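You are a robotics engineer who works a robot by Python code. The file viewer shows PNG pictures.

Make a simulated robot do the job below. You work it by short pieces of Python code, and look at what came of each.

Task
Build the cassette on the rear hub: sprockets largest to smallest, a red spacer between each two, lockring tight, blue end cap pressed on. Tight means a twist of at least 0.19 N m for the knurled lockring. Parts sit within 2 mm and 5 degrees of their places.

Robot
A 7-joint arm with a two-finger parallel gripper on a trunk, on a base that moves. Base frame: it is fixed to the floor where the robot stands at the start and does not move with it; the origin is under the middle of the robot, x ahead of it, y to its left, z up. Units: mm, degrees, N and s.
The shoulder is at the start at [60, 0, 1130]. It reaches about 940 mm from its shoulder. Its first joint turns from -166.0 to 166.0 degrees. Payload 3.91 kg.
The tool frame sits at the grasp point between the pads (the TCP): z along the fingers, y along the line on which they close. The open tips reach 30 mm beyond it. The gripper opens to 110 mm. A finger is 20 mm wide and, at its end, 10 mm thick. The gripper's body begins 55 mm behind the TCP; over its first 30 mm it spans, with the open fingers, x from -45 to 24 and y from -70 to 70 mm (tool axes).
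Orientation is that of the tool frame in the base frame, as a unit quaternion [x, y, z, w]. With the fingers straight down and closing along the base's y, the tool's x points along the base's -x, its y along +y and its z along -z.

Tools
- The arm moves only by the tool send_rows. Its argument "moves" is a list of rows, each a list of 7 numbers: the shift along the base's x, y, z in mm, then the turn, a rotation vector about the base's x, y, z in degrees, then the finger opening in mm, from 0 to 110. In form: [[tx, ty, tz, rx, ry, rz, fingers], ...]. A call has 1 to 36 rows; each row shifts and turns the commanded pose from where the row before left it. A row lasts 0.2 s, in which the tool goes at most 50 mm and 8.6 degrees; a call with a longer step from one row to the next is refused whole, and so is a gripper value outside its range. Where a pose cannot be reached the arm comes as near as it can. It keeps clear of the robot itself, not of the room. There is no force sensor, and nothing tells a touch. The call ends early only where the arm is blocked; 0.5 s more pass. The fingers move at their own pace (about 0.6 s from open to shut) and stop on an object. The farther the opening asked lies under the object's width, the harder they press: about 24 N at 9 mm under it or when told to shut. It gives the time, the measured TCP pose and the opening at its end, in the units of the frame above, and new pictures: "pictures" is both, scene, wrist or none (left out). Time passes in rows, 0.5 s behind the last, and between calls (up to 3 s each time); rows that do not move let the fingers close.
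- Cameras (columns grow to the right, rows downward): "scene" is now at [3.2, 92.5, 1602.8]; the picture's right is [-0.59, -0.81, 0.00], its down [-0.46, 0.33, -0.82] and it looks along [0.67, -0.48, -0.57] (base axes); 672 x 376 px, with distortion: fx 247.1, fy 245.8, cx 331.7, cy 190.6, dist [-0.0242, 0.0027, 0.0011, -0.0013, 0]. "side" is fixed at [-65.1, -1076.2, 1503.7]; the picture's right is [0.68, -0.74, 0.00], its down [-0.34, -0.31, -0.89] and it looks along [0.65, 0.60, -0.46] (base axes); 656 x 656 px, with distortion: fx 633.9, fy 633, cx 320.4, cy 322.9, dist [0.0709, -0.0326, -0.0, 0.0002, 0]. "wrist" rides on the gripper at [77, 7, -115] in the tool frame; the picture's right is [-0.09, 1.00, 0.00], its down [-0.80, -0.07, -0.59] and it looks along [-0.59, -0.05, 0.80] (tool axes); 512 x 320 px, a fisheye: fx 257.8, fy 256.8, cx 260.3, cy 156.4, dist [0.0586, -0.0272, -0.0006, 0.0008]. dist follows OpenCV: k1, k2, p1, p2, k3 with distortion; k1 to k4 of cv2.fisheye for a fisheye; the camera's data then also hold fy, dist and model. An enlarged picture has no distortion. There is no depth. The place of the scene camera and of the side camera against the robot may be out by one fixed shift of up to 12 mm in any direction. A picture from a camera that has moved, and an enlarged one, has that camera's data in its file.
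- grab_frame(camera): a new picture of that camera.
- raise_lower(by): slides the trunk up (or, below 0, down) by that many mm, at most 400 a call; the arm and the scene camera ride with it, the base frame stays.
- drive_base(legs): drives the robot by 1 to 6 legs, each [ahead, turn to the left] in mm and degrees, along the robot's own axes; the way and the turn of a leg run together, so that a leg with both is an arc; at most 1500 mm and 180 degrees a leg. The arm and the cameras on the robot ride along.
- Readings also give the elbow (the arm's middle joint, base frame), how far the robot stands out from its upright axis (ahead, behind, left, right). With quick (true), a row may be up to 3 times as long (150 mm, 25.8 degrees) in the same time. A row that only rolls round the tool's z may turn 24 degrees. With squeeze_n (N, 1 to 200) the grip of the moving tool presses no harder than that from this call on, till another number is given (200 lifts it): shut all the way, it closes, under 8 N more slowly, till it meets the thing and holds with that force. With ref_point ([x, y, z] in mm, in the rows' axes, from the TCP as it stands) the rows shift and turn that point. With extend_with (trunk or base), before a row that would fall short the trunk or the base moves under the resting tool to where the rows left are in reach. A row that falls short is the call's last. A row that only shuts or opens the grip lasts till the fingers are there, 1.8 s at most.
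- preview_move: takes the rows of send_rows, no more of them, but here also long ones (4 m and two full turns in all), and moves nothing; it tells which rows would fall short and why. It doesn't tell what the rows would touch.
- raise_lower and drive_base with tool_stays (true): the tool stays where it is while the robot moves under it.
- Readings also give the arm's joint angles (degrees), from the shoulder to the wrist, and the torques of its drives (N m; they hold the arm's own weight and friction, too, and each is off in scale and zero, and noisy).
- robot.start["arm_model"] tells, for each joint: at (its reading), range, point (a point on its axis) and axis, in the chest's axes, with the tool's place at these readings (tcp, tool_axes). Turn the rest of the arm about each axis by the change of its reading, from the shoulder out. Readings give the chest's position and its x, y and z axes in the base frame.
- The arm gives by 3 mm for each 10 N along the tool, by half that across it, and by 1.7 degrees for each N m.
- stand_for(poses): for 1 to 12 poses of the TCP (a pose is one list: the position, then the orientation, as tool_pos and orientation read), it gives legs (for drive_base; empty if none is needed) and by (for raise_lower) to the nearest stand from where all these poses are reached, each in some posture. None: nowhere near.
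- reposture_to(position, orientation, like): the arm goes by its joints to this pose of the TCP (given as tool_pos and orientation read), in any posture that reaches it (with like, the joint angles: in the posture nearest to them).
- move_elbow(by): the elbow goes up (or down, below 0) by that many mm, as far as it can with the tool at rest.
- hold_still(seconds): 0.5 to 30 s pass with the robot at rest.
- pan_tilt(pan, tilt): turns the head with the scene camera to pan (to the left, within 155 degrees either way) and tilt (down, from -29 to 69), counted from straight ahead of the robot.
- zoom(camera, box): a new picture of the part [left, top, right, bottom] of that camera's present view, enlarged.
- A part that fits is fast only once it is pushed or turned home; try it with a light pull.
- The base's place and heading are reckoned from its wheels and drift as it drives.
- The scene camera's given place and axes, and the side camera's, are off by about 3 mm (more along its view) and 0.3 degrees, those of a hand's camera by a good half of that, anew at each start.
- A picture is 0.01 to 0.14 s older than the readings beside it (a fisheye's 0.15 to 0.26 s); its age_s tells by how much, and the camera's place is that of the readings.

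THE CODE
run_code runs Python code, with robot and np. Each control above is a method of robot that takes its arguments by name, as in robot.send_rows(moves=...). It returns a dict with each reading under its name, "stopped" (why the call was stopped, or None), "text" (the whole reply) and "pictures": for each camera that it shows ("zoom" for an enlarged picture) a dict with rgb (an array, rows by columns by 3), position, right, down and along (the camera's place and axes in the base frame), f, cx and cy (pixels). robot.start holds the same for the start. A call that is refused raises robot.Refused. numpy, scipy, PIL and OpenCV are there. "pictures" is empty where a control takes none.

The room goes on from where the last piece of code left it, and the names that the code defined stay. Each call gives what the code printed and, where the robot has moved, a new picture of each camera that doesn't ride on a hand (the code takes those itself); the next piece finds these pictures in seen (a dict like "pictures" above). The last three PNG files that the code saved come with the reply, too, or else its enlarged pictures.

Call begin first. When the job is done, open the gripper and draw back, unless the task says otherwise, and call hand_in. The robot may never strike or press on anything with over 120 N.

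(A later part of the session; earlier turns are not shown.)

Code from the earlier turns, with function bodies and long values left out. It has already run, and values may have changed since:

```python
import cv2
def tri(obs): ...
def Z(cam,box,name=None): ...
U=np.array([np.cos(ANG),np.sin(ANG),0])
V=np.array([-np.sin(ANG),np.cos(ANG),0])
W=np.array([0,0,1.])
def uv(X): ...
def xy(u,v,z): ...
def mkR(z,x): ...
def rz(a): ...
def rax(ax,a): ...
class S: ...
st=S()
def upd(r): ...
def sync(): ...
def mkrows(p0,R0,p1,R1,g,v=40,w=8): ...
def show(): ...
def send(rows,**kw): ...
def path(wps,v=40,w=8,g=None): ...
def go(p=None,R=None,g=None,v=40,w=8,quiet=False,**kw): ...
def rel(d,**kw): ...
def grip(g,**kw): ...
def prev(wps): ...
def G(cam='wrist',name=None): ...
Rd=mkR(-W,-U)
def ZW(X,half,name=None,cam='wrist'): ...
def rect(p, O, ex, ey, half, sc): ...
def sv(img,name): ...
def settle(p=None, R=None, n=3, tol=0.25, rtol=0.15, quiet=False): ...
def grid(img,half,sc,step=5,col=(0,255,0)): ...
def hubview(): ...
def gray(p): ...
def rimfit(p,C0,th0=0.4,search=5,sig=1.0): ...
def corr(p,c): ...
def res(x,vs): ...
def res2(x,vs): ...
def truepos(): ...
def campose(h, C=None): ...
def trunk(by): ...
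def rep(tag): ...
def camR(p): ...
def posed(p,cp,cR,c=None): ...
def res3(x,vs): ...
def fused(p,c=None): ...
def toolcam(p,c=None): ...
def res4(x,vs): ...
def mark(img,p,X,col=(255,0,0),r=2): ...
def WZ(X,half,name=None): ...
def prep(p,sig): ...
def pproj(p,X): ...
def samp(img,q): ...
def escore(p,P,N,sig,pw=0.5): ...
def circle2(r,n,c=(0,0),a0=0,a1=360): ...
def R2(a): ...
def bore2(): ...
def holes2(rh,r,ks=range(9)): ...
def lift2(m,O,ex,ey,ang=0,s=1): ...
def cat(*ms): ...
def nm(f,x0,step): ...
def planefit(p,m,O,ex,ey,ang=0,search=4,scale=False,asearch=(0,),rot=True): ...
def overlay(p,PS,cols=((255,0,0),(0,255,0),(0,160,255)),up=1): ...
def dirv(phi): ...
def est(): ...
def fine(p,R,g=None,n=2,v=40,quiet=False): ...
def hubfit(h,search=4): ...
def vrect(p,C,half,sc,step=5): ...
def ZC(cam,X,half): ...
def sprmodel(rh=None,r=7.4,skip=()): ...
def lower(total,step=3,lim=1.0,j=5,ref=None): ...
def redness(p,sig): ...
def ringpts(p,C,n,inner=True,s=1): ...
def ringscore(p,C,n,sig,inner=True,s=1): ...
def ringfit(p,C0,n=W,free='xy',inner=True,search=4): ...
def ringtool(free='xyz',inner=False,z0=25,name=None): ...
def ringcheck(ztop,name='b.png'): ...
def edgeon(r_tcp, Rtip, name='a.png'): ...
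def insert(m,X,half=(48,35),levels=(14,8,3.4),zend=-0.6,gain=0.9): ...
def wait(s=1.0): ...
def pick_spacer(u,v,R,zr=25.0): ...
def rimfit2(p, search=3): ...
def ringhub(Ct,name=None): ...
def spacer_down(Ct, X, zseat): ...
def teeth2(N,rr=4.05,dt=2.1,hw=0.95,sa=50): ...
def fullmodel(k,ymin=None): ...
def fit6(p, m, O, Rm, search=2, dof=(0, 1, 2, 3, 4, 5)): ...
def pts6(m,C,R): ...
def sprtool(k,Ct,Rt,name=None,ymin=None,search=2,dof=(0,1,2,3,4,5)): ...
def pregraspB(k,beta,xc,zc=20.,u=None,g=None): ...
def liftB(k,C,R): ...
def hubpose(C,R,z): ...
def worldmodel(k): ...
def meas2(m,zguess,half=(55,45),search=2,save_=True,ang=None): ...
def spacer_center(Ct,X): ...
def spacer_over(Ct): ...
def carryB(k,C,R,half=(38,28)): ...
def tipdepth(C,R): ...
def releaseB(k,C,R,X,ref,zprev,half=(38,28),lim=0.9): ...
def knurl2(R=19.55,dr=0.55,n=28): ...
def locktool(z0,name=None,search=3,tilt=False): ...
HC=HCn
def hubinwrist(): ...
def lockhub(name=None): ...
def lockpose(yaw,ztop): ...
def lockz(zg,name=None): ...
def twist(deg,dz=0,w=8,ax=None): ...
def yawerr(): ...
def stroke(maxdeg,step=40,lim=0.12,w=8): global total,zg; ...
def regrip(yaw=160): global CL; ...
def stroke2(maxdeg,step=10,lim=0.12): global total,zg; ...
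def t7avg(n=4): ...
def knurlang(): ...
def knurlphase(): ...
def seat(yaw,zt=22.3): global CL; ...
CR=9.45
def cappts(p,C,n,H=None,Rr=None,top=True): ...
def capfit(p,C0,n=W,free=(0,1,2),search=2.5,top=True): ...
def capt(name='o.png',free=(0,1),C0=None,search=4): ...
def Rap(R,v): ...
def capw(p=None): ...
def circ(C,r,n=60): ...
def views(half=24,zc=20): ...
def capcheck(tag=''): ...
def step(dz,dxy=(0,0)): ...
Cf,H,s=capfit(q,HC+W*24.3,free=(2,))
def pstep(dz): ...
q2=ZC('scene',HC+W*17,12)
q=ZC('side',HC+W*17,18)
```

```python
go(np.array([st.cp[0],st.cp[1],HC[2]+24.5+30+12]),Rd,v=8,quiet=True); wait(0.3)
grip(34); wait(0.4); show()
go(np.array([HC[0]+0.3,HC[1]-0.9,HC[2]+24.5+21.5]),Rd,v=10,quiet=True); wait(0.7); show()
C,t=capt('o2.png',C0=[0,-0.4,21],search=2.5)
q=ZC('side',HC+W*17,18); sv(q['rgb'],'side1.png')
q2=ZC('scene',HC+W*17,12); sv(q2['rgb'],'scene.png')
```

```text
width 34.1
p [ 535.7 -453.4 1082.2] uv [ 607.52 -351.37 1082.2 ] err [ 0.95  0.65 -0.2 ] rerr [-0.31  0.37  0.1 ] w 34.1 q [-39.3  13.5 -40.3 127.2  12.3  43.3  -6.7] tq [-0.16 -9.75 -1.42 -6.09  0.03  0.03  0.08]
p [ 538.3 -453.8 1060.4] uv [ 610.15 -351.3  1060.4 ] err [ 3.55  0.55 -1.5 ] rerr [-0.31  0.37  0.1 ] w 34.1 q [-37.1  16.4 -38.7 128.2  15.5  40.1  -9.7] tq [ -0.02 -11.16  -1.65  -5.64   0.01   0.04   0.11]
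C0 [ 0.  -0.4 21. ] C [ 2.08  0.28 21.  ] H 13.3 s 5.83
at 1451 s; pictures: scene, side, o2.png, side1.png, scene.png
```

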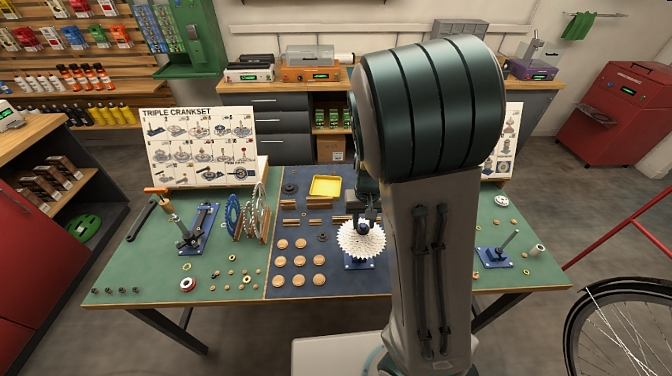

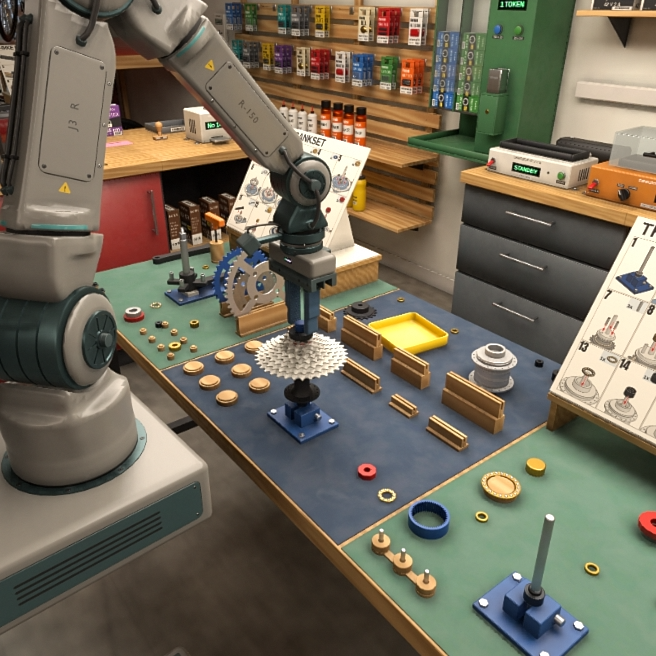

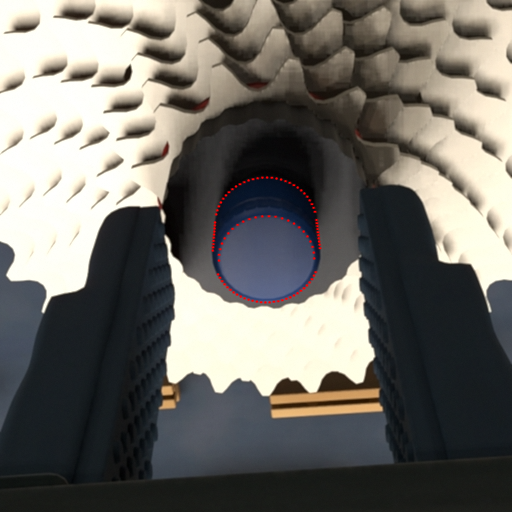

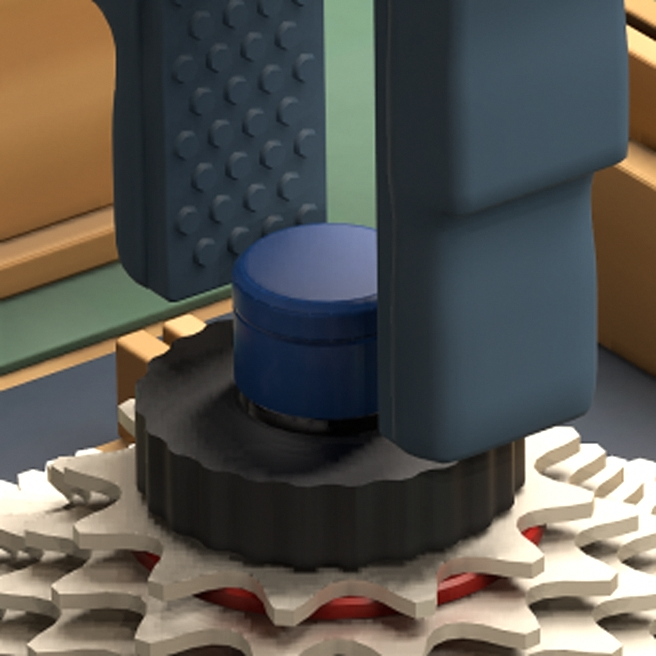

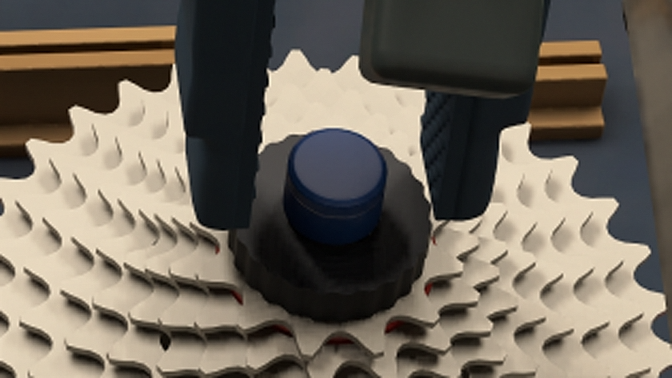

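```python
go(st.cp+Rap(Rd,[1.6,0.6,0]),Rd,v=6,quiet=True); wait(0.6); show()
C,t=capt('o2.png',C0=[0.5,-0.4,21],search=2.5)
grip(23); wait(0.3); grip(0); wait(0.6); show()
def capbot(name):
    q=ZC('side',HC+W*17,18); sv(q['rgb'],name); return q
qa=capbot('a.png')
for i in range(3): pstep(-1.2)
qb=capbot('b.png')
q2=ZC('scene',HC+W*17,12); sv(q2['rgb'],'scene.png')
```

```text
p [ 534.4 -453.5 1060.2] uv [ 606.26 -351.7  1060.2 ] err [ 1.12 -0.02 -1.7 ] rerr [-0.31  0.37  0.1 ] w 34.1 q [-37.4  16.  -38.7 128.7  15.2  39.9  -9.4] tq [ -0.11 -10.64  -1.59  -5.78   0.01   0.05   0.09]
C0 [ 0.5 -0.4 21. ] C [-0.86 -0.02 21.  ] H 13.3 s 5.74
width 23.2
width 18.2
p [ 534.4 -453.2 1060.1] uv [ 606.21 -351.4  1060.1 ] err [ 1.12  0.28 -1.8 ] rerr [-0.2   0.36  0.1 ] w 18.2 q [-37.3  16.  -38.7 128.7  15.3  39.9  -9.4] tq [  0.84 -11.43  -2.64  -6.3   -0.33  -0.08   0.1 ]
cmd tip 17.2 tip 14.2 err [ 1.2  0.3 -3. ] tq [  0.09 -12.06  -2.27  -7.54  -0.08  -0.16   0.11]
cmd tip 18.4 tip 16.8 err [ 0.8  1.3 -1.6] tq [ -0.26 -10.02  -1.27  -4.37   0.03   0.62   0.07]
cmd tip 19.6 tip 17.2 err [ 0.7  1.3 -2.4] tq [ -0.46 -10.96  -1.24  -3.88  -0.03   1.11   0.09]
at 1458 s; pictures: scene, side, a.png, b.png, scene.png
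```

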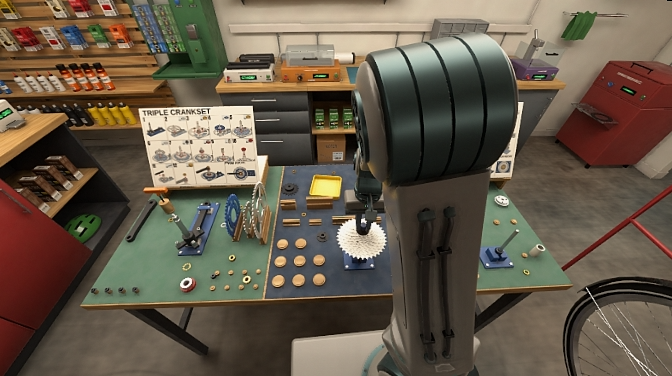

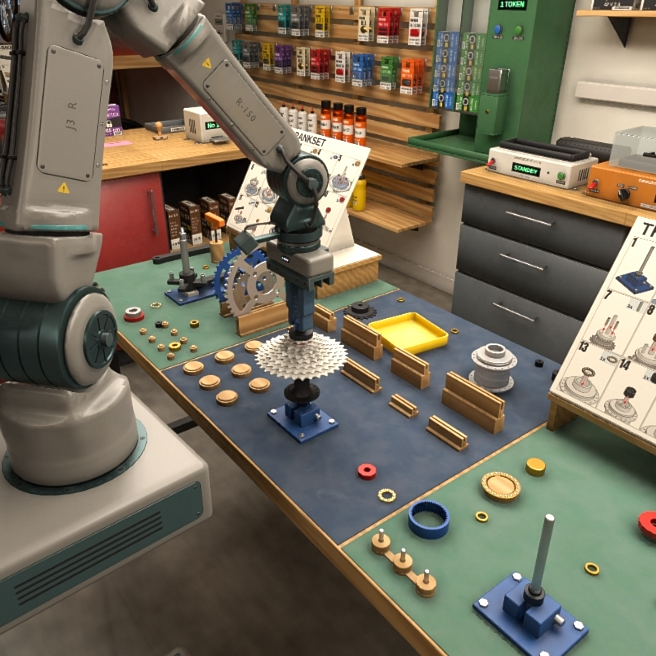

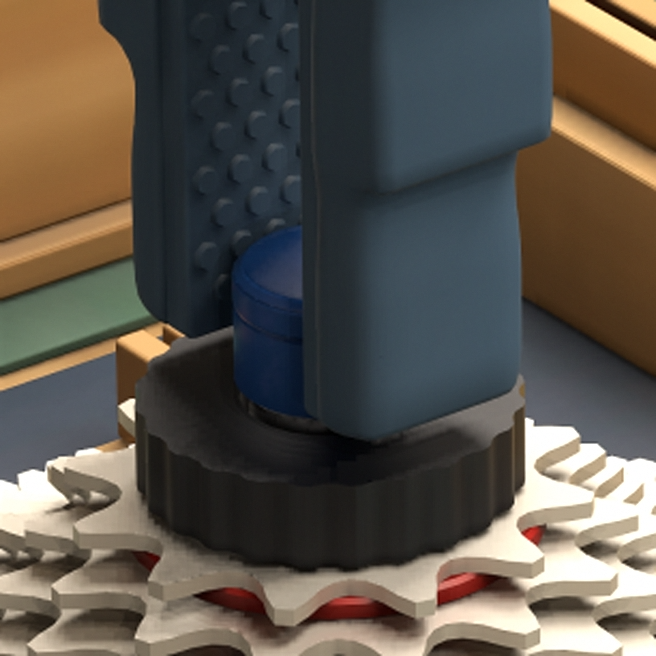

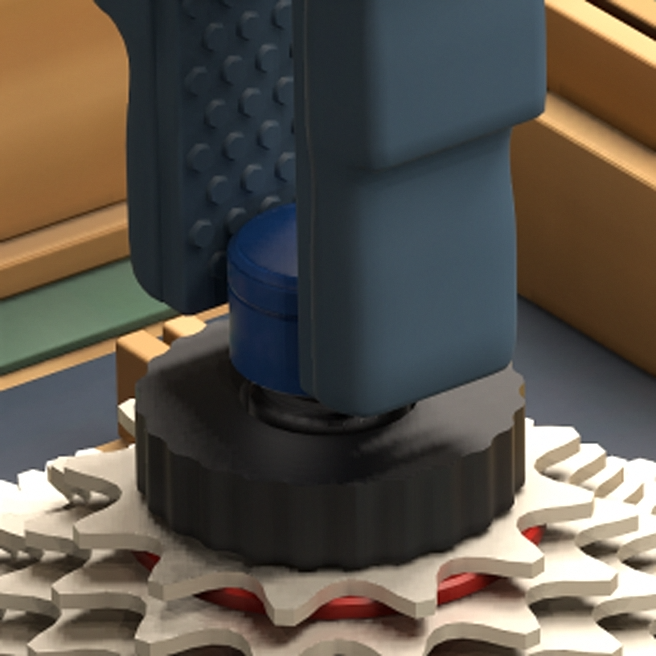

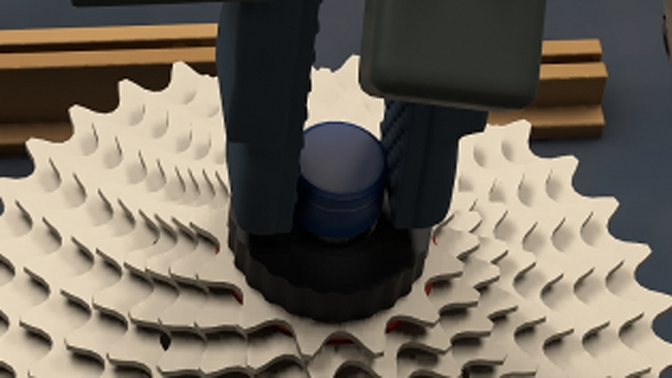

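```python
from scipy.spatial.transform import Rotation as Rot
am=robot.start['arm_model']; print(am if len(str(am))<2500 else str(am)[:2500])
rr=robot.hold_still(seconds=0.5); print({k:(v if k not in('text','pictures') else '') for k,v in rr.items()})
```

```text
{'at': [-13.08, -7.13, -52.51, 118.75, -6.17, 65.77, -36.65], 'range': [[-164.0, 164.0], [-84.0, 118.0], [-147.0, 147.0], [2.0, 147.0], [-164.0, 164.0], [-115.0, 115.0], [-172.0, 172.0]], 'point': [[60.0, 0.0, -159.9], [60.0, 0.0, 0.1], [46.2, -3.2, 113.2], [43.1, -34.7, 380.0], [135.0, -108.2, 368.2], [309.0, -237.7, 270.4], [309.0, -237.7, 200.4]], 'axis': [[0.0, 0.0, -1.0], [-0.2264, 0.974, 0.0], [-0.1208, -0.0281, 0.9923], [0.6291, 0.771, 0.0984], [0.7313, -0.5442, -0.4111], [0.5972, 0.8021, 0.0005], [-0.0003, 0.0009, -1.0]], 'slides': [False, False, False, False, False, False, False], 'tcp': [309.0, -237.5, 65.4], 'tool_axes': [[-1.0, 0.0003, 0.0003], [0.0003, 1.0, 0.0009], [-0.0003, 0.0009, -1.0]]}
{'stopped': None, 'text': '', 'time': 1458.9, 'tool_pos': [534.0, -452.2, 1063.2], 'orientation': [0.088, 0.996, -0.003, 0.0], 'grip_width': 18.2, 'joint angles': [-37.9, 15.3, -39.0, 129.0, 14.5, 39.9, -8.6], 'joint torques': [-0.43, -10.85, -1.26, -3.71, -0.05, 1.08, 0.11], 'elbow': [292.1, -377.9, 1512.6], 'trunk travel left (down, up)': [-599.0, 11.0], 'robot x, y, heading': [106.4, -413.2, -7.3], 'stands out': [480.0, 256.0, 258.0, 258.0], 'chest position': [109.0, -415.7, 1154.8], 'chest axes': [[0.9917, -0.1288, -0.0006], [0.1288, 0.9917, 0.0], [0.0006, 0.0, 1.0]], 'head pan, tilt': [-5.1, 45.0], 'pictures': ''}
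at 1459 s; pictures: scene, side
```

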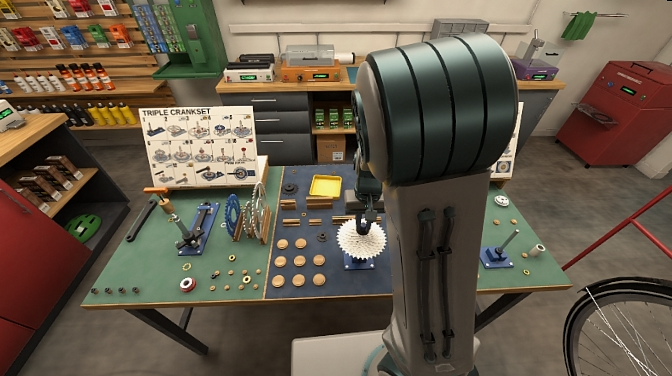

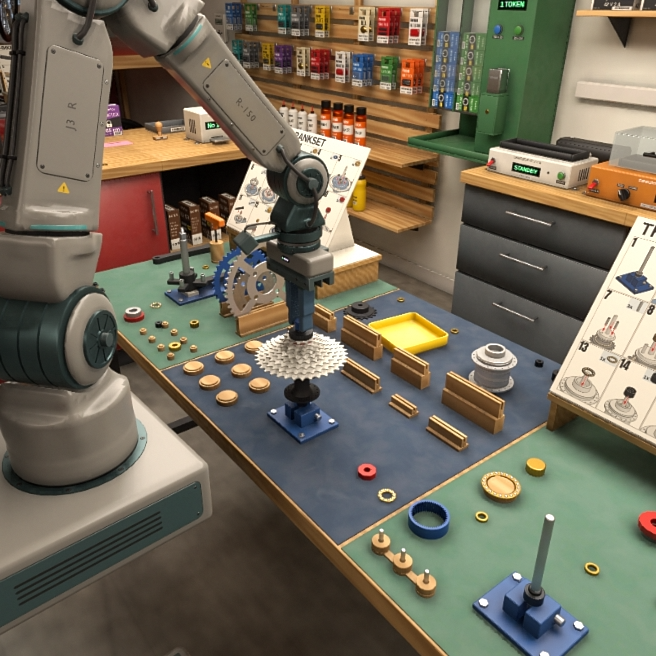

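```python
CA=np.array(rr['chest axes']).T; CPOS=np.array(rr['chest position'])
def jac(q,off=28):
    P=[np.array(x,float) for x in am['point']]; A=[np.array(x,float) for x in am['axis']]
    T=np.array(am['tcp'],float); TA=np.array(am['tool_axes'],float).T
    for i in range(7):
        Ri=Rot.from_rotvec(A[i]/np.linalg.norm(A[i])*np.radians(q[i]-am['at'][i])); o=P[i].copy()
        for j in range(i+1,7): P[j]=o+Ri.apply(P[j]-o); A[j]=Ri.apply(A[j])
        T=o+Ri.apply(T-o); TA=Ri.as_matrix()@TA
    X=T+TA[:,2]*off
    J=np.array([CA@np.cross(A[i],(X-P[i])/1000) for i in range(7)])
    return J,CA@T+CPOS
J,T=jac(st.q); print(T,st.p); print(np.round(J,3))
sig=np.array([.2,.25,.2,.15,.05,.05,.05])
def force(tq,t0,q=None):
    J,_=jac(st.q if q is None else q); d=np.array(tq)-np.array(t0)
    F=np.linalg.lstsq(J/sig[:,None],d/sig,rcond=None)[0]
    return F   # force that the tool exerts
T0=np.array([-0.1,-10.75,-1.62,-5.78,0.01,0.04,0.09])
for n,tq in [('ins15.6',[-1.02,-9.83,-1.06,-5.45,0.32,0.02,0.14]),('14.1',[-0.55,-10.83,-1.17,-6.16,0.25,-0.01,0.09]),('12.6',[-0.25,-10.57,-1.45,-5.83,0.12,0.04,0.09]),('11.1',[-0.27,-10.59,-1.68,-5.84,0.11,0.05,0.09]),('9.9',[-0.27,-10.28,-1.53,-5.25,0.07,0.07,0.11]),('8.7',[-0.23,-9.64,-1.22,-4.17,0.02,0.38,0.09]),('7.5',[-0.57,-8.33,-1.16,-3.77,0.03,0,0.12]),('6.3',[-0.1,-7.05,-0.93,-2.96,0.11,-0.12,0.07]),
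  ('press5.6',[0.52,-6.35,-1.56,-3.86,-0.18,-0.64,0.11]),('8',[0.87,-3.38,-1.21,-1.44,-0.3,-0.9,0.08]),('10.5',[0.87,-1.67,-0.91,-0.24,-0.25,-0.97,0.1]),('13',[0.83,-1.03,-0.96,0.41,-0.28,-1.03,0.07]),
  ('grip',[0.84,-11.43,-2.64,-6.3,-0.33,-0.08,0.1]),('pull1',[0.09,-12.06,-2.27,-7.54,-0.08,-0.16,0.11]),('pull2',[-0.26,-10.02,-1.27,-4.37,0.03,0.62,0.07]),('pull3',[-0.46,-10.96,-1.24,-3.88,-0.03,1.11,0.09])]:
    print(n,np.round(force(tq,T0),1))
```

```text
[ 533.61 -453.37 1063.12] [ 534.  -452.2 1063.1]
[[-0.03 -0.36 -0.  ]
 [-0.1  -0.06 -0.3 ]
 [ 0.01  0.38 -0.06]
 [-0.48  0.02 -0.25]
 [ 0.05  0.14 -0.  ]
 [-0.22  0.07 -0.  ]
 [ 0.   -0.    0.  ]]
ins15.6 [ 0.8  1.8 -3. ]
14.1 [0.7 1.3 0.1]
12.6 [ 0.2  0.6 -0.4]
11.1 [ 0.2  0.4 -0.2]
9.9 [-0.1  0.3 -1.8]
8.7 [-1.4  0.5 -3.6]
7.5 [ 0.2  0.3 -8.4]
6.3 [  0.8   0.1 -12.9]
press5.6 [  2.5  -2.1 -13.7]
8 [  3.3  -3.2 -24.7]
10.5 [  3.6  -3.1 -30.3]
13 [  3.8  -3.3 -32.9]
grip [-0.3 -2.4  2.6]
pull1 [ 0.7 -0.8  5.2]
pull2 [-2.3  0.8 -1.4]
pull3 [-4.5  1.3  1.4]
at 1459 s; pictures: none, as the robot has not moved
```

```python
def fstep(dz,gain=0.08):
    F=force(st.tq,T0)
    d=np.array([-F[0]*gain,-F[1]*gain,-dz]); d[:2]=np.clip(d[:2],-0.5,0.5)
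    go(st.cp+d,Rd,v=6,quiet=True); wait(0.5)
    F=force(st.tq,T0)
    print('cmd tip',round(st.cp[2]-30-HC[2],1),'tip',round(st.p[2]-30-HC[2],1),'F',np.round(F,1)); return F
for i in range(14):
    F=fstep(0.9)
    if F[2]<-13: break
qa=capbot('a.png')
```

```text
cmd tip 18.7 tip 16.5 F [-2.1  2.3 -2.4]
cmd tip 17.8 tip 15.9 F [-2.3  1.4 -1.1]
cmd tip 16.9 tip 15.3 F [-2.3  0.8 -1.6]
cmd tip 16.0 tip 15.2 F [-2.6  0.8 -1.3]
cmd tip 15.1 tip 14.8 F [-2.5  0.9 -1.8]
cmd tip 14.2 tip 14.8 F [-0.8  0.5 -3.9]
cmd tip 13.3 tip 14.8 F [-0.5  0.7 -6.8]
cmd tip 12.4 tip 14.8 F [-0.3  0.5 -9.4]
cmd tip 11.5 tip 14.8 F [ -0.1   0.5 -11.9]
cmd tip 10.6 tip 14.8 F [  0.1   0.5 -12.1]
cmd tip 9.7 tip 14.1 F [ -0.    0.6 -12.8]
cmd tip 8.8 tip 12.1 F [  0.3   0.8 -11.9]
cmd tip 7.9 tip 11.6 F [  0.2   0.8 -13.2]
at 1471 s; pictures: scene, side, a.png
```

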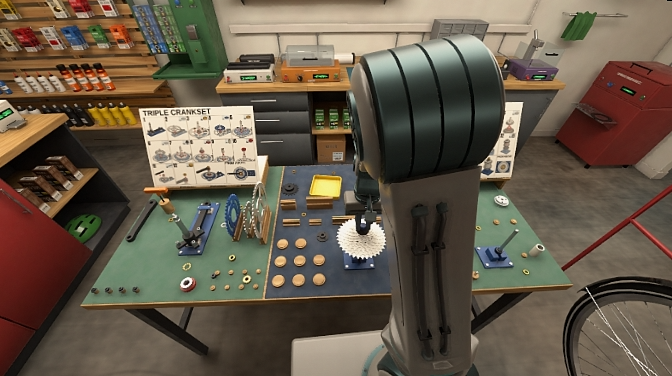

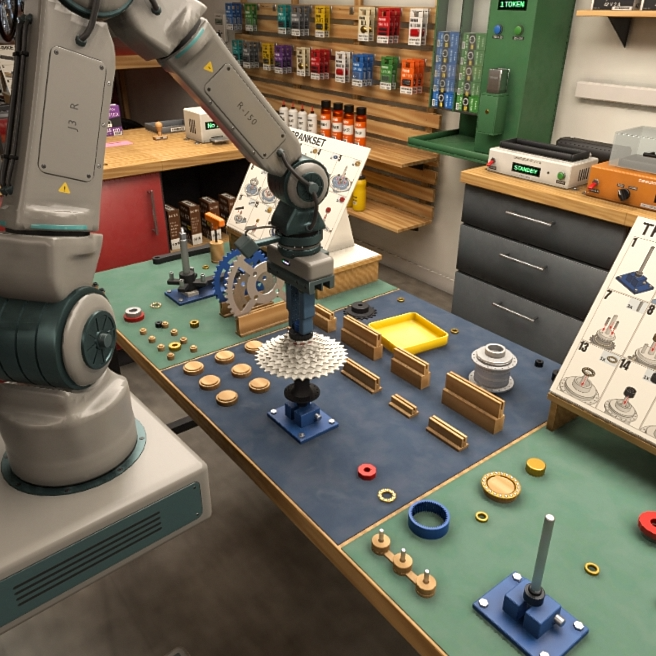

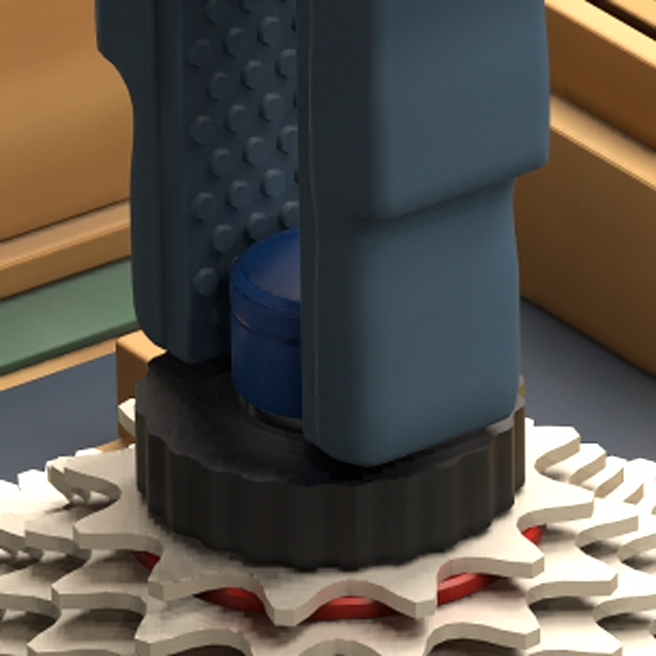

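```python
for dz in [-1.5,-1.2]+[-0.5]*8:
    F=fstep(dz)
    if F[2]>2.5: break
qb=capbot('b.png')
```

```text
cmd tip 9.4 tip 11.6 F [-0.4 -0.9 -9.4]
cmd tip 10.6 tip 11.6 F [-0.6 -0.9 -4.4]
cmd tip 11.1 tip 11.6 F [-0.8 -1.  -3.6]
cmd tip 11.6 tip 11.6 F [-0.3  0.7 -4. ]
cmd tip 12.1 tip 11.7 F [-0.2  0.6 -0.8]
cmd tip 12.6 tip 11.7 F [-0.1  0.4 -0.5]
cmd tip 13.1 tip 11.9 F [1.6 0.  0.6]
cmd tip 13.6 tip 13.3 F [ 2.3 -0.1  0.1]
cmd tip 14.1 tip 13.3 F [2.5 0.  0.3]
cmd tip 14.6 tip 14.8 F [0.5 0.2 0.2]
at 1480 s; pictures: scene, side, b.png
```

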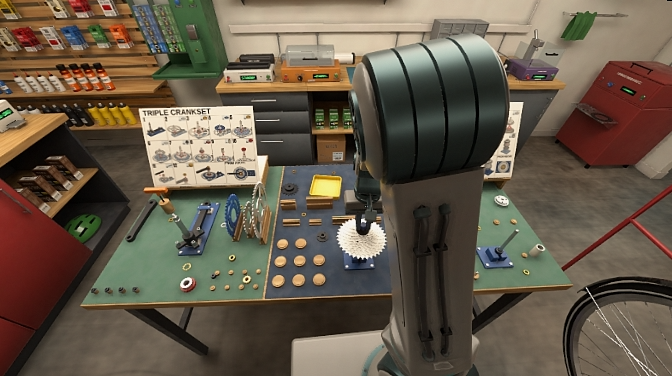

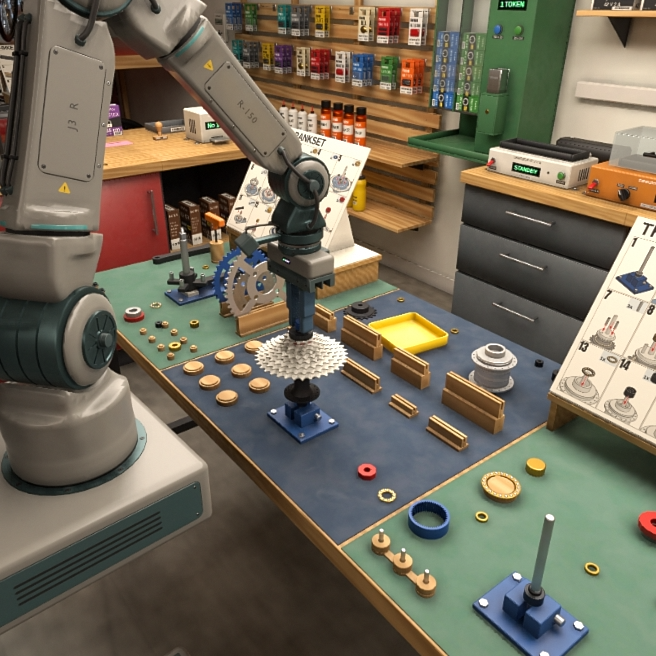

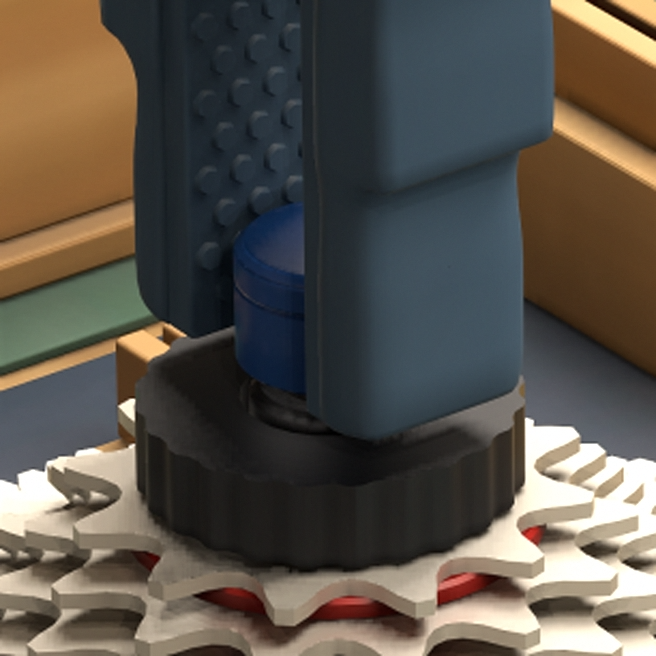

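```python
def seat():
    for i in range(12):
        F=fstep(0.9)
        if F[2]<-5: break
    fstep(-1.2)
    grip(34); wait(0.3)
    go(np.array([st.cp[0],st.cp[1],HC[2]+24.5+30+10]),Rd,v=12,quiet=True); wait(0.5)
seat()
q1=capbot('a.png')
grip(0); wait(0.4)
go(np.array([HC[0]+0.6,HC[1]-1.2,HC[2]+24.5+30+4]),Rd,v=8,quiet=True); wait(0.6); show()
T0p=np.array(st.tq).copy()
log=[]
for i in range(16):
    F=fstep(1.5,gain=0.05)
    if F[2]<-40: break
wait(0.6)
q2=capbot('b.png')
```

```text
cmd tip 13.7 tip 13.0 F [0.2 0.2 0. ]
cmd tip 12.8 tip 13.2 F [ 0.1  0.3 -0.2]
cmd tip 11.9 tip 12.7 F [-0.   0.3 -2. ]
cmd tip 11.0 tip 10.4 F [ 0.7  2.1 -5.8]
cmd tip 12.2 tip 10.5 F [ 0.3  0.7 -1. ]
width 33.7
width 0.0
p [ 535.3 -453.1 1073.5] uv [ 607.08 -351.15 1073.5 ] err [ 0.25  1.55 -0.9 ] rerr [-0.2   0.36  0.1 ] w 0.0 q [-37.9  14.3 -39.  127.8  13.   42.   -7.3] tq [ -0.23 -10.77  -1.56  -5.93   0.     0.03   0.09]
cmd tip 27.0 tip 26.2 F [ 0.1 -0.   0.1]
cmd tip 25.5 tip 25.4 F [ 0.   0.1 -0.1]
cmd tip 24.0 tip 24.5 F [ 0.2  0.3 -2.5]
cmd tip 22.5 tip 24.5 F [ 0.2  0.2 -5.6]
cmd tip 21.0 tip 24.4 F [  0.7   0.2 -11.3]
cmd tip 19.5 tip 24.4 F [ -0.7   0.3 -14. ]
cmd tip 18.0 tip 24.4 F [  1.2  -0.1 -18.9]
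cmd tip 16.5 tip 24.4 F [  1.   -1.8 -21.6]
cmd tip 15.0 tip 24.4 F [  1.5  -0.7 -26.6]
cmd tip 13.5 tip 24.4 F [  2.   -0.2 -30.3]
cmd tip 12.0 tip 24.3 F [  2.2  -0.4 -33. ]
cmd tip 10.5 tip 24.3 F [  2.5  -0.5 -40.1]
at 1501 s; pictures: scene, side, a.png, b.png
```

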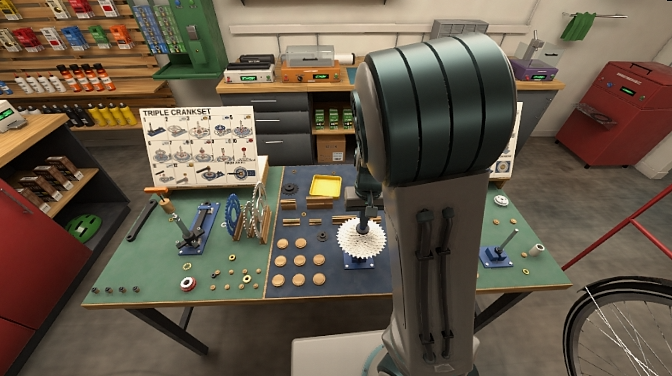

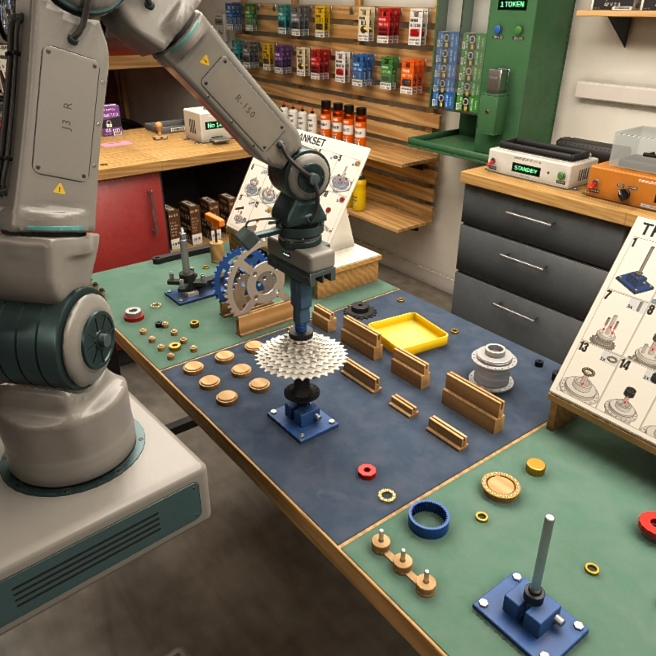

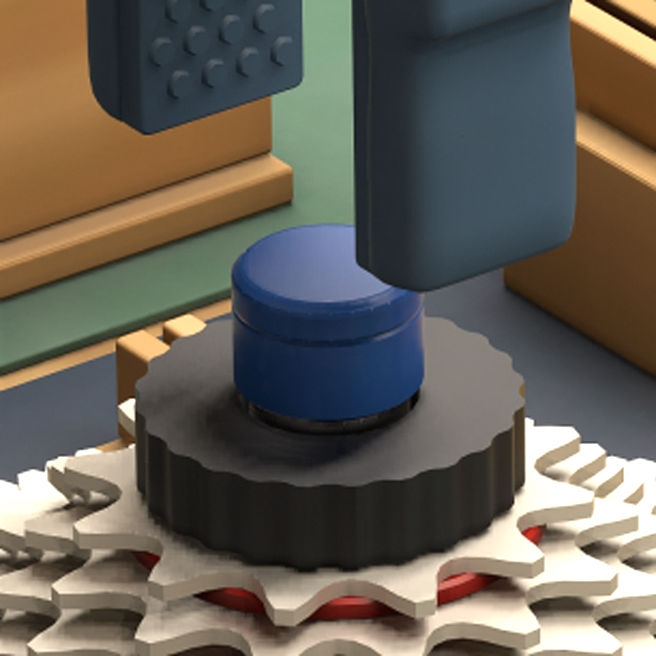

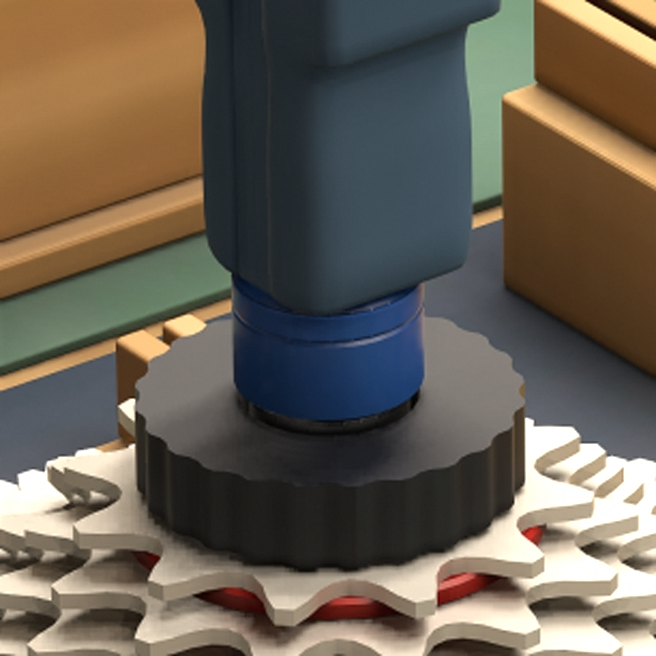

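```python
go(np.array([st.cp[0],st.cp[1],HC[2]+24.5+30+8]),Rd,v=6,quiet=True); wait(0.3)
grip(30); wait(0.4)
go(np.array([HC[0]-0.3,HC[1]-0.6,HC[2]+24.5+25]),Rd,v=8,quiet=True); wait(0.7); show()
C,t=capt('o2.png',C0=[0,-0.4,24.5],search=2.5)
go(st.cp+Rap(Rd,[0.5*C[0],0.7*(C[1]+0.4),3.5]),Rd,v=6,quiet=True); wait(0.7); show()
C,t=capt('o2.png',C0=[0,-0.4,21],search=2.5)
q1=capbot('a.png')
```

```text
width 29.9
p [ 535.6 -453.3 1066. ] uv [ 607.41 -351.29 1066.  ] err [1.45 0.75 0.6 ] rerr [-0.32  0.26  0.1 ] w 29.9 q [-38.4  15.5 -39.7 128.3  14.7  40.9  -8.8] tq [ -0.1  -10.7   -1.6   -5.62  -0.01   0.05   0.09]
C0 [ 0.  -0.4 24.5] C [ 0.94 -0.39 24.5 ] H 13.3 s 5.64
p [ 534.5 -452.3 1062.7] uv [ 606.15 -350.5  1062.7 ] err [0.81 1.66 0.8 ] rerr [-0.32  0.26  0.1 ] w 29.9 q [-38.2  15.9 -39.4 128.6  15.1  40.2  -9.2] tq [ -0.08 -10.54  -1.69  -5.76   0.02   0.03   0.1 ]
C0 [ 0.  -0.4 21. ] C [-0.21 -0.67 21.  ] H 13.3 s 5.82
at 1507 s; pictures: scene, side, o2.png, a.png
```

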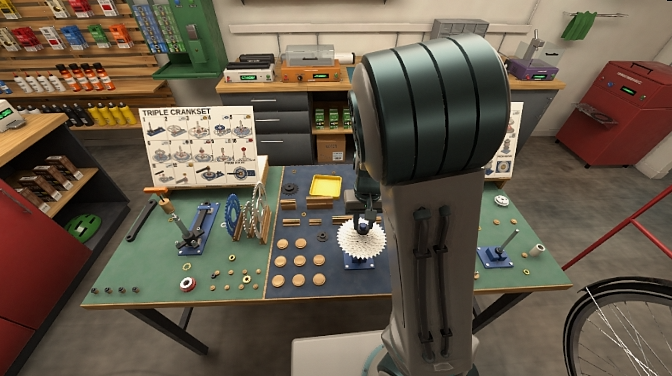

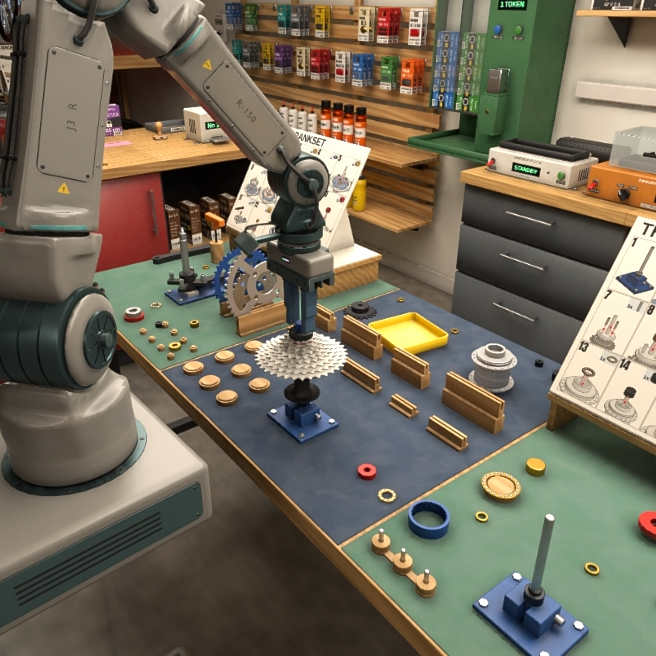

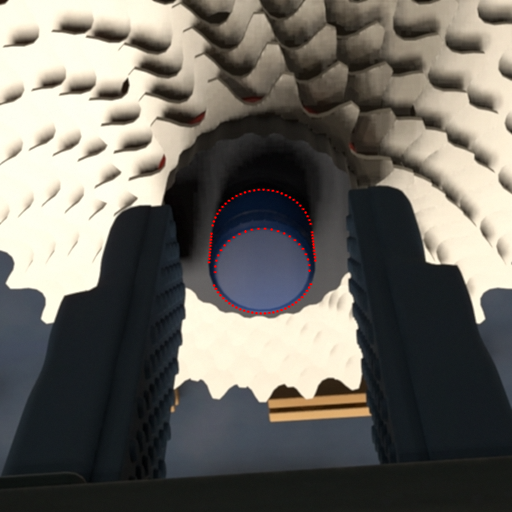

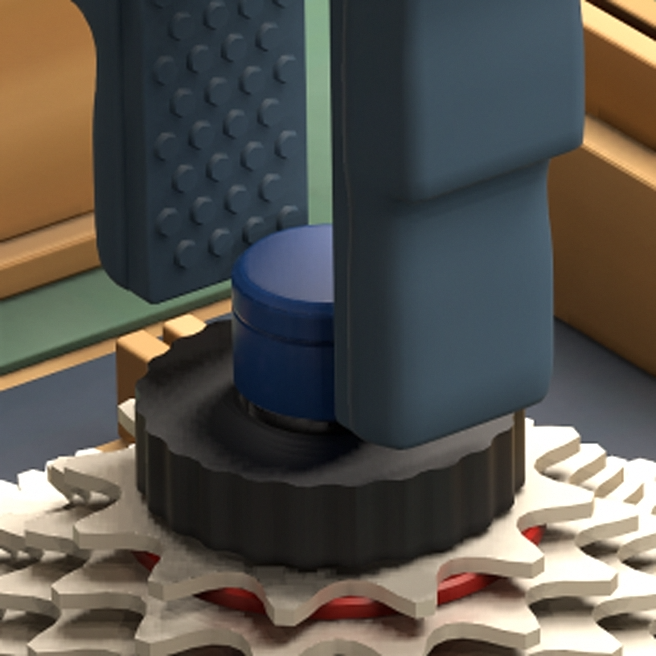

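```python
robot.send_rows(moves=[[0,0,0,0,0,0,30]],squeeze_n=6)
grip(23); grip(0); wait(1.5); show(); print(force(st.tq,T0))
q1=capbot('a.png')
for i in range(7): F=fstep(-0.6,gain=0.06)
q2=capbot('b.png')
```

```text
width 24.5
width 18.8
p [ 534.5 -452.6 1062.5] uv [ 606.2 -350.8 1062.5] err [0.81 1.36 0.6 ] rerr [-0.32  0.26  0.1 ] w 18.8 q [-38.1  15.9 -39.4 128.6  15.1  40.2  -9.2] tq [ -0.21 -10.64  -1.58  -5.61   0.03   0.03   0.08]
[ 0.05  0.12 -0.64]
cmd tip 16.6 tip 15.9 F [-1.6  1.   3.4]
cmd tip 17.2 tip 16.9 F [0.4 0.6 3.6]
cmd tip 17.8 tip 16.9 F [0.8 0.5 3.7]
cmd tip 18.4 tip 18.9 F [0.5 0.3 3.7]
cmd tip 19.0 tip 18.6 F [-1.5  0.8  2.7]
cmd tip 19.6 tip 18.9 F [-0.1 -2.1  3.4]
cmd tip 20.2 tip 20.1 F [ 0.4 -0.4  3.3]
at 1517 s; pictures: scene, side, a.png, b.png
```

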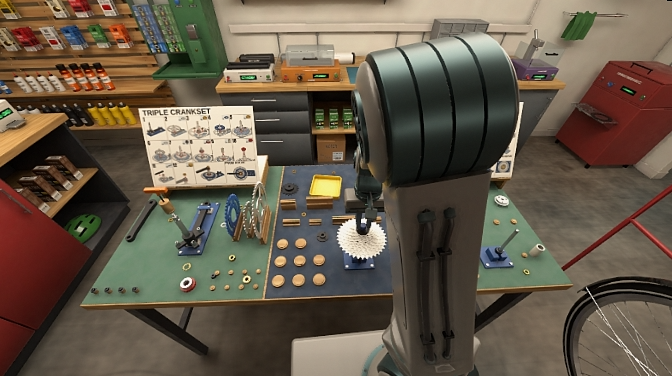

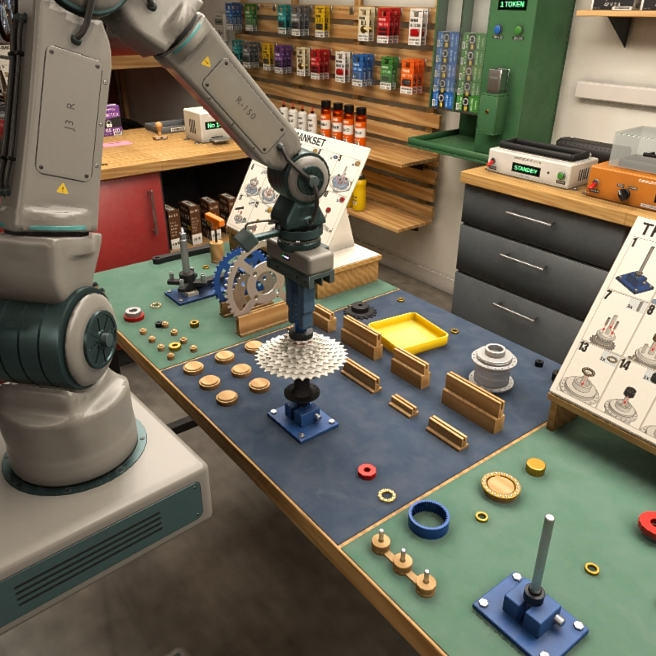

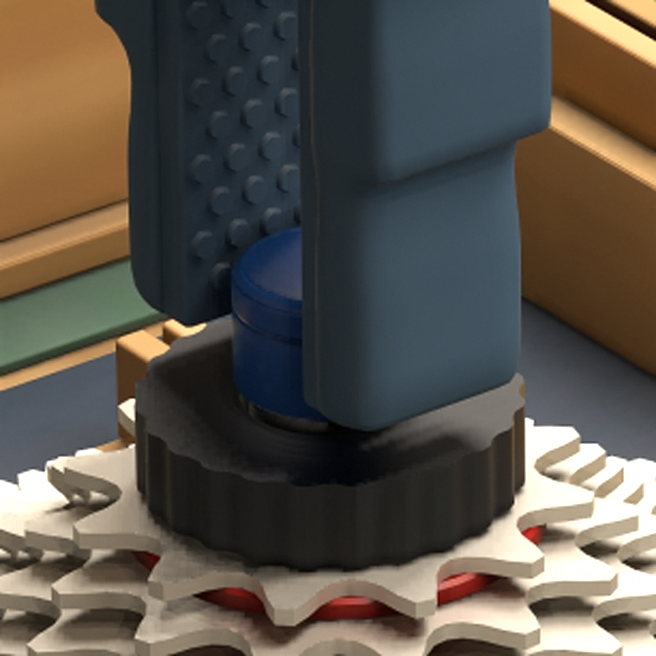

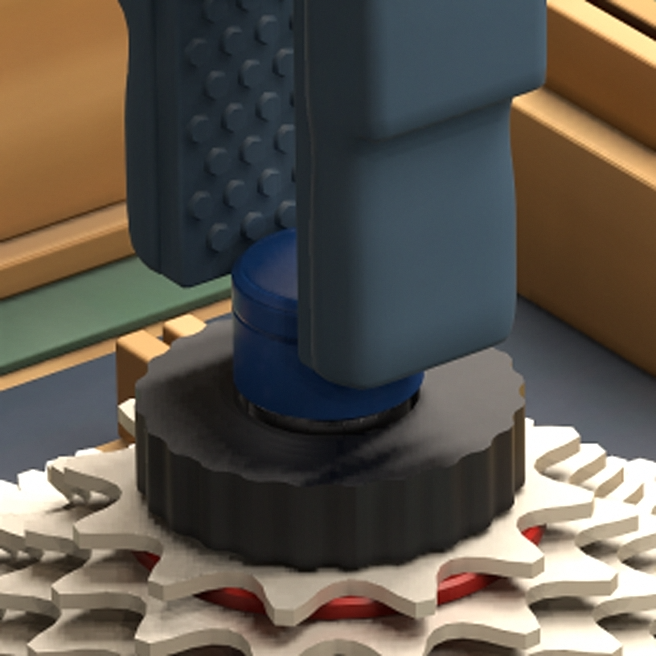

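```python
grip(45); wait(0.6)
robot.send_rows(moves=[[0,0,0,0,0,0,45]],squeeze_n=200)
rel(W*45,v=20,quiet=True); wait(0.6); show()
z=WZ(HC+W*5,85,'wz.png')
go(HC+W*190-V*120-U*20,Rd,g=60,v=35); wait(0.8)
q=ZC('side',HC+W*(-8),62); sv(q['rgb'],'side1.png')
q=ZC('side',HC+W*17,18)
sv(overlay(q,[np.r_[circ(HC+W*9.6,19.5,120)],np.r_[circ(HC+W*11.2,CR),circ(HC+W*24.3,CR-1)]]),'side2.png')
```

```text
width 45.0
p [ 533.3 -453.  1112. ] uv [ 605.09 -351.4  1112.  ] err [-0.48  1.04  0.9 ] rerr [-0.21  0.25  0.1 ] w 45.0 q [-41.2   9.3 -41.6 125.5   7.9  48.1  -2.6] tq [ 0.02 -8.76 -1.03 -6.35  0.01  0.03  0.1 ]
p [ 493.6 -574.3 1206.3] uv [ 587.5  -477.81 1206.3 ] err [ 0.08 -6.29  0.4 ] rerr [-0.21  0.25  0.1 ] w 60.3 q [-32.2  -2.  -48.5 118.1  -2.1  63.5 -12.6] tq [-0.54 -4.8   0.28 -7.6  -0.09 -0.03  0.13]
at 1523 s; pictures: scene, side, wz.png, side1.png, side2.png
```

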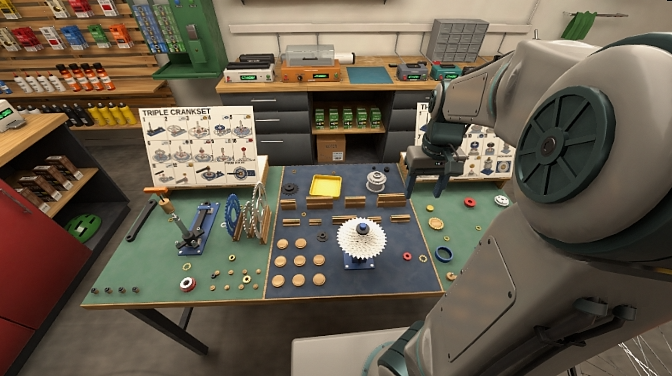

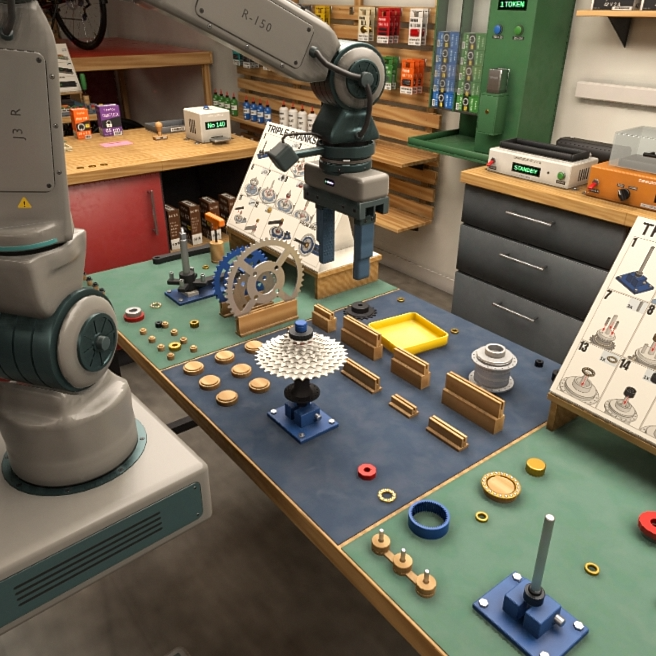

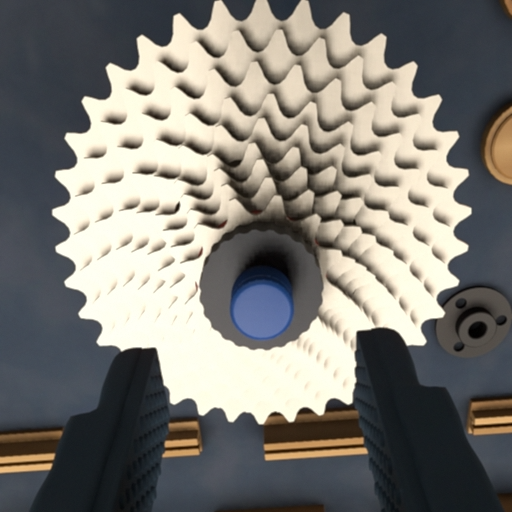

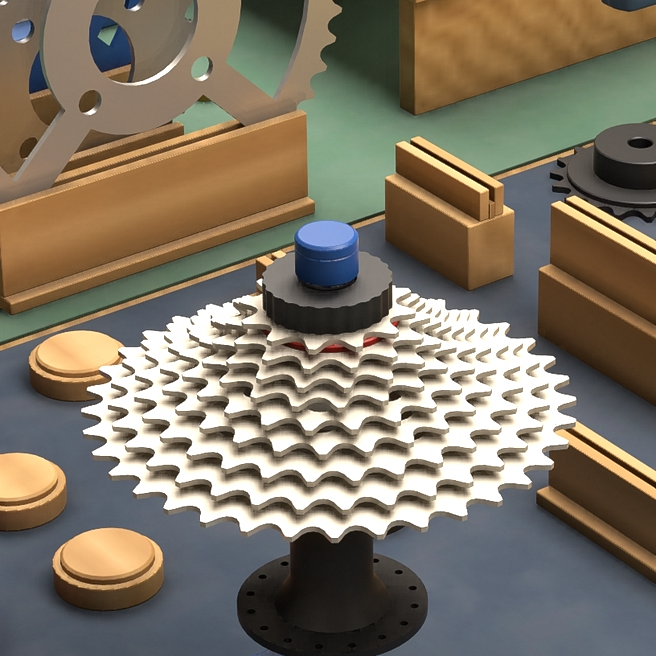

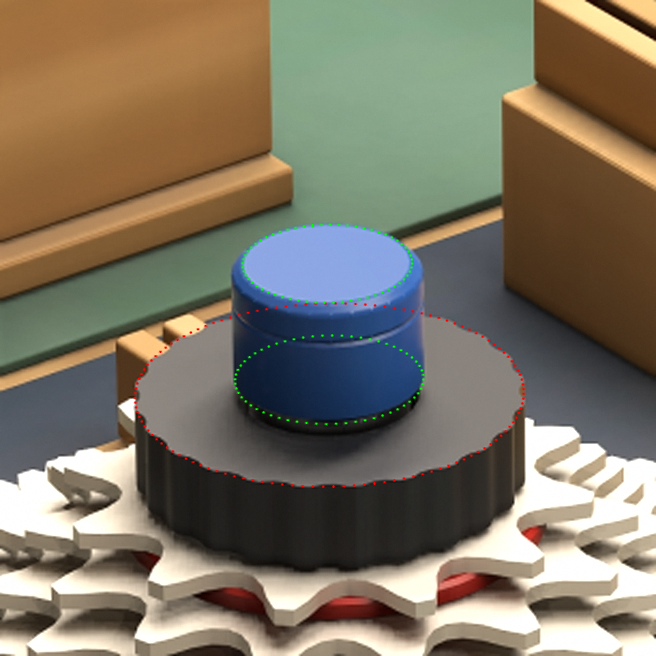

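```python
p0=robot.start['pictures']; print(p0.keys())
a=p0['side']['rgb']; b=G('side')['rgb']
im=np.concatenate([a[200:656],b[200:656]],0)
sv(im,'cmp.png')
d=np.abs(cv2.GaussianBlur(a.astype(np.float32),(3,3),0)-cv2.GaussianBlur(b.astype(np.float32),(3,3),0)).max(2)
sv(np.dstack([np.clip(d*3,0,255).astype(np.uint8)]*3),'diff.png')
```

```text
dict_keys(['scene', 'wrist', 'side'])
at 1523 s; pictures: cmp.png, diff.png
```

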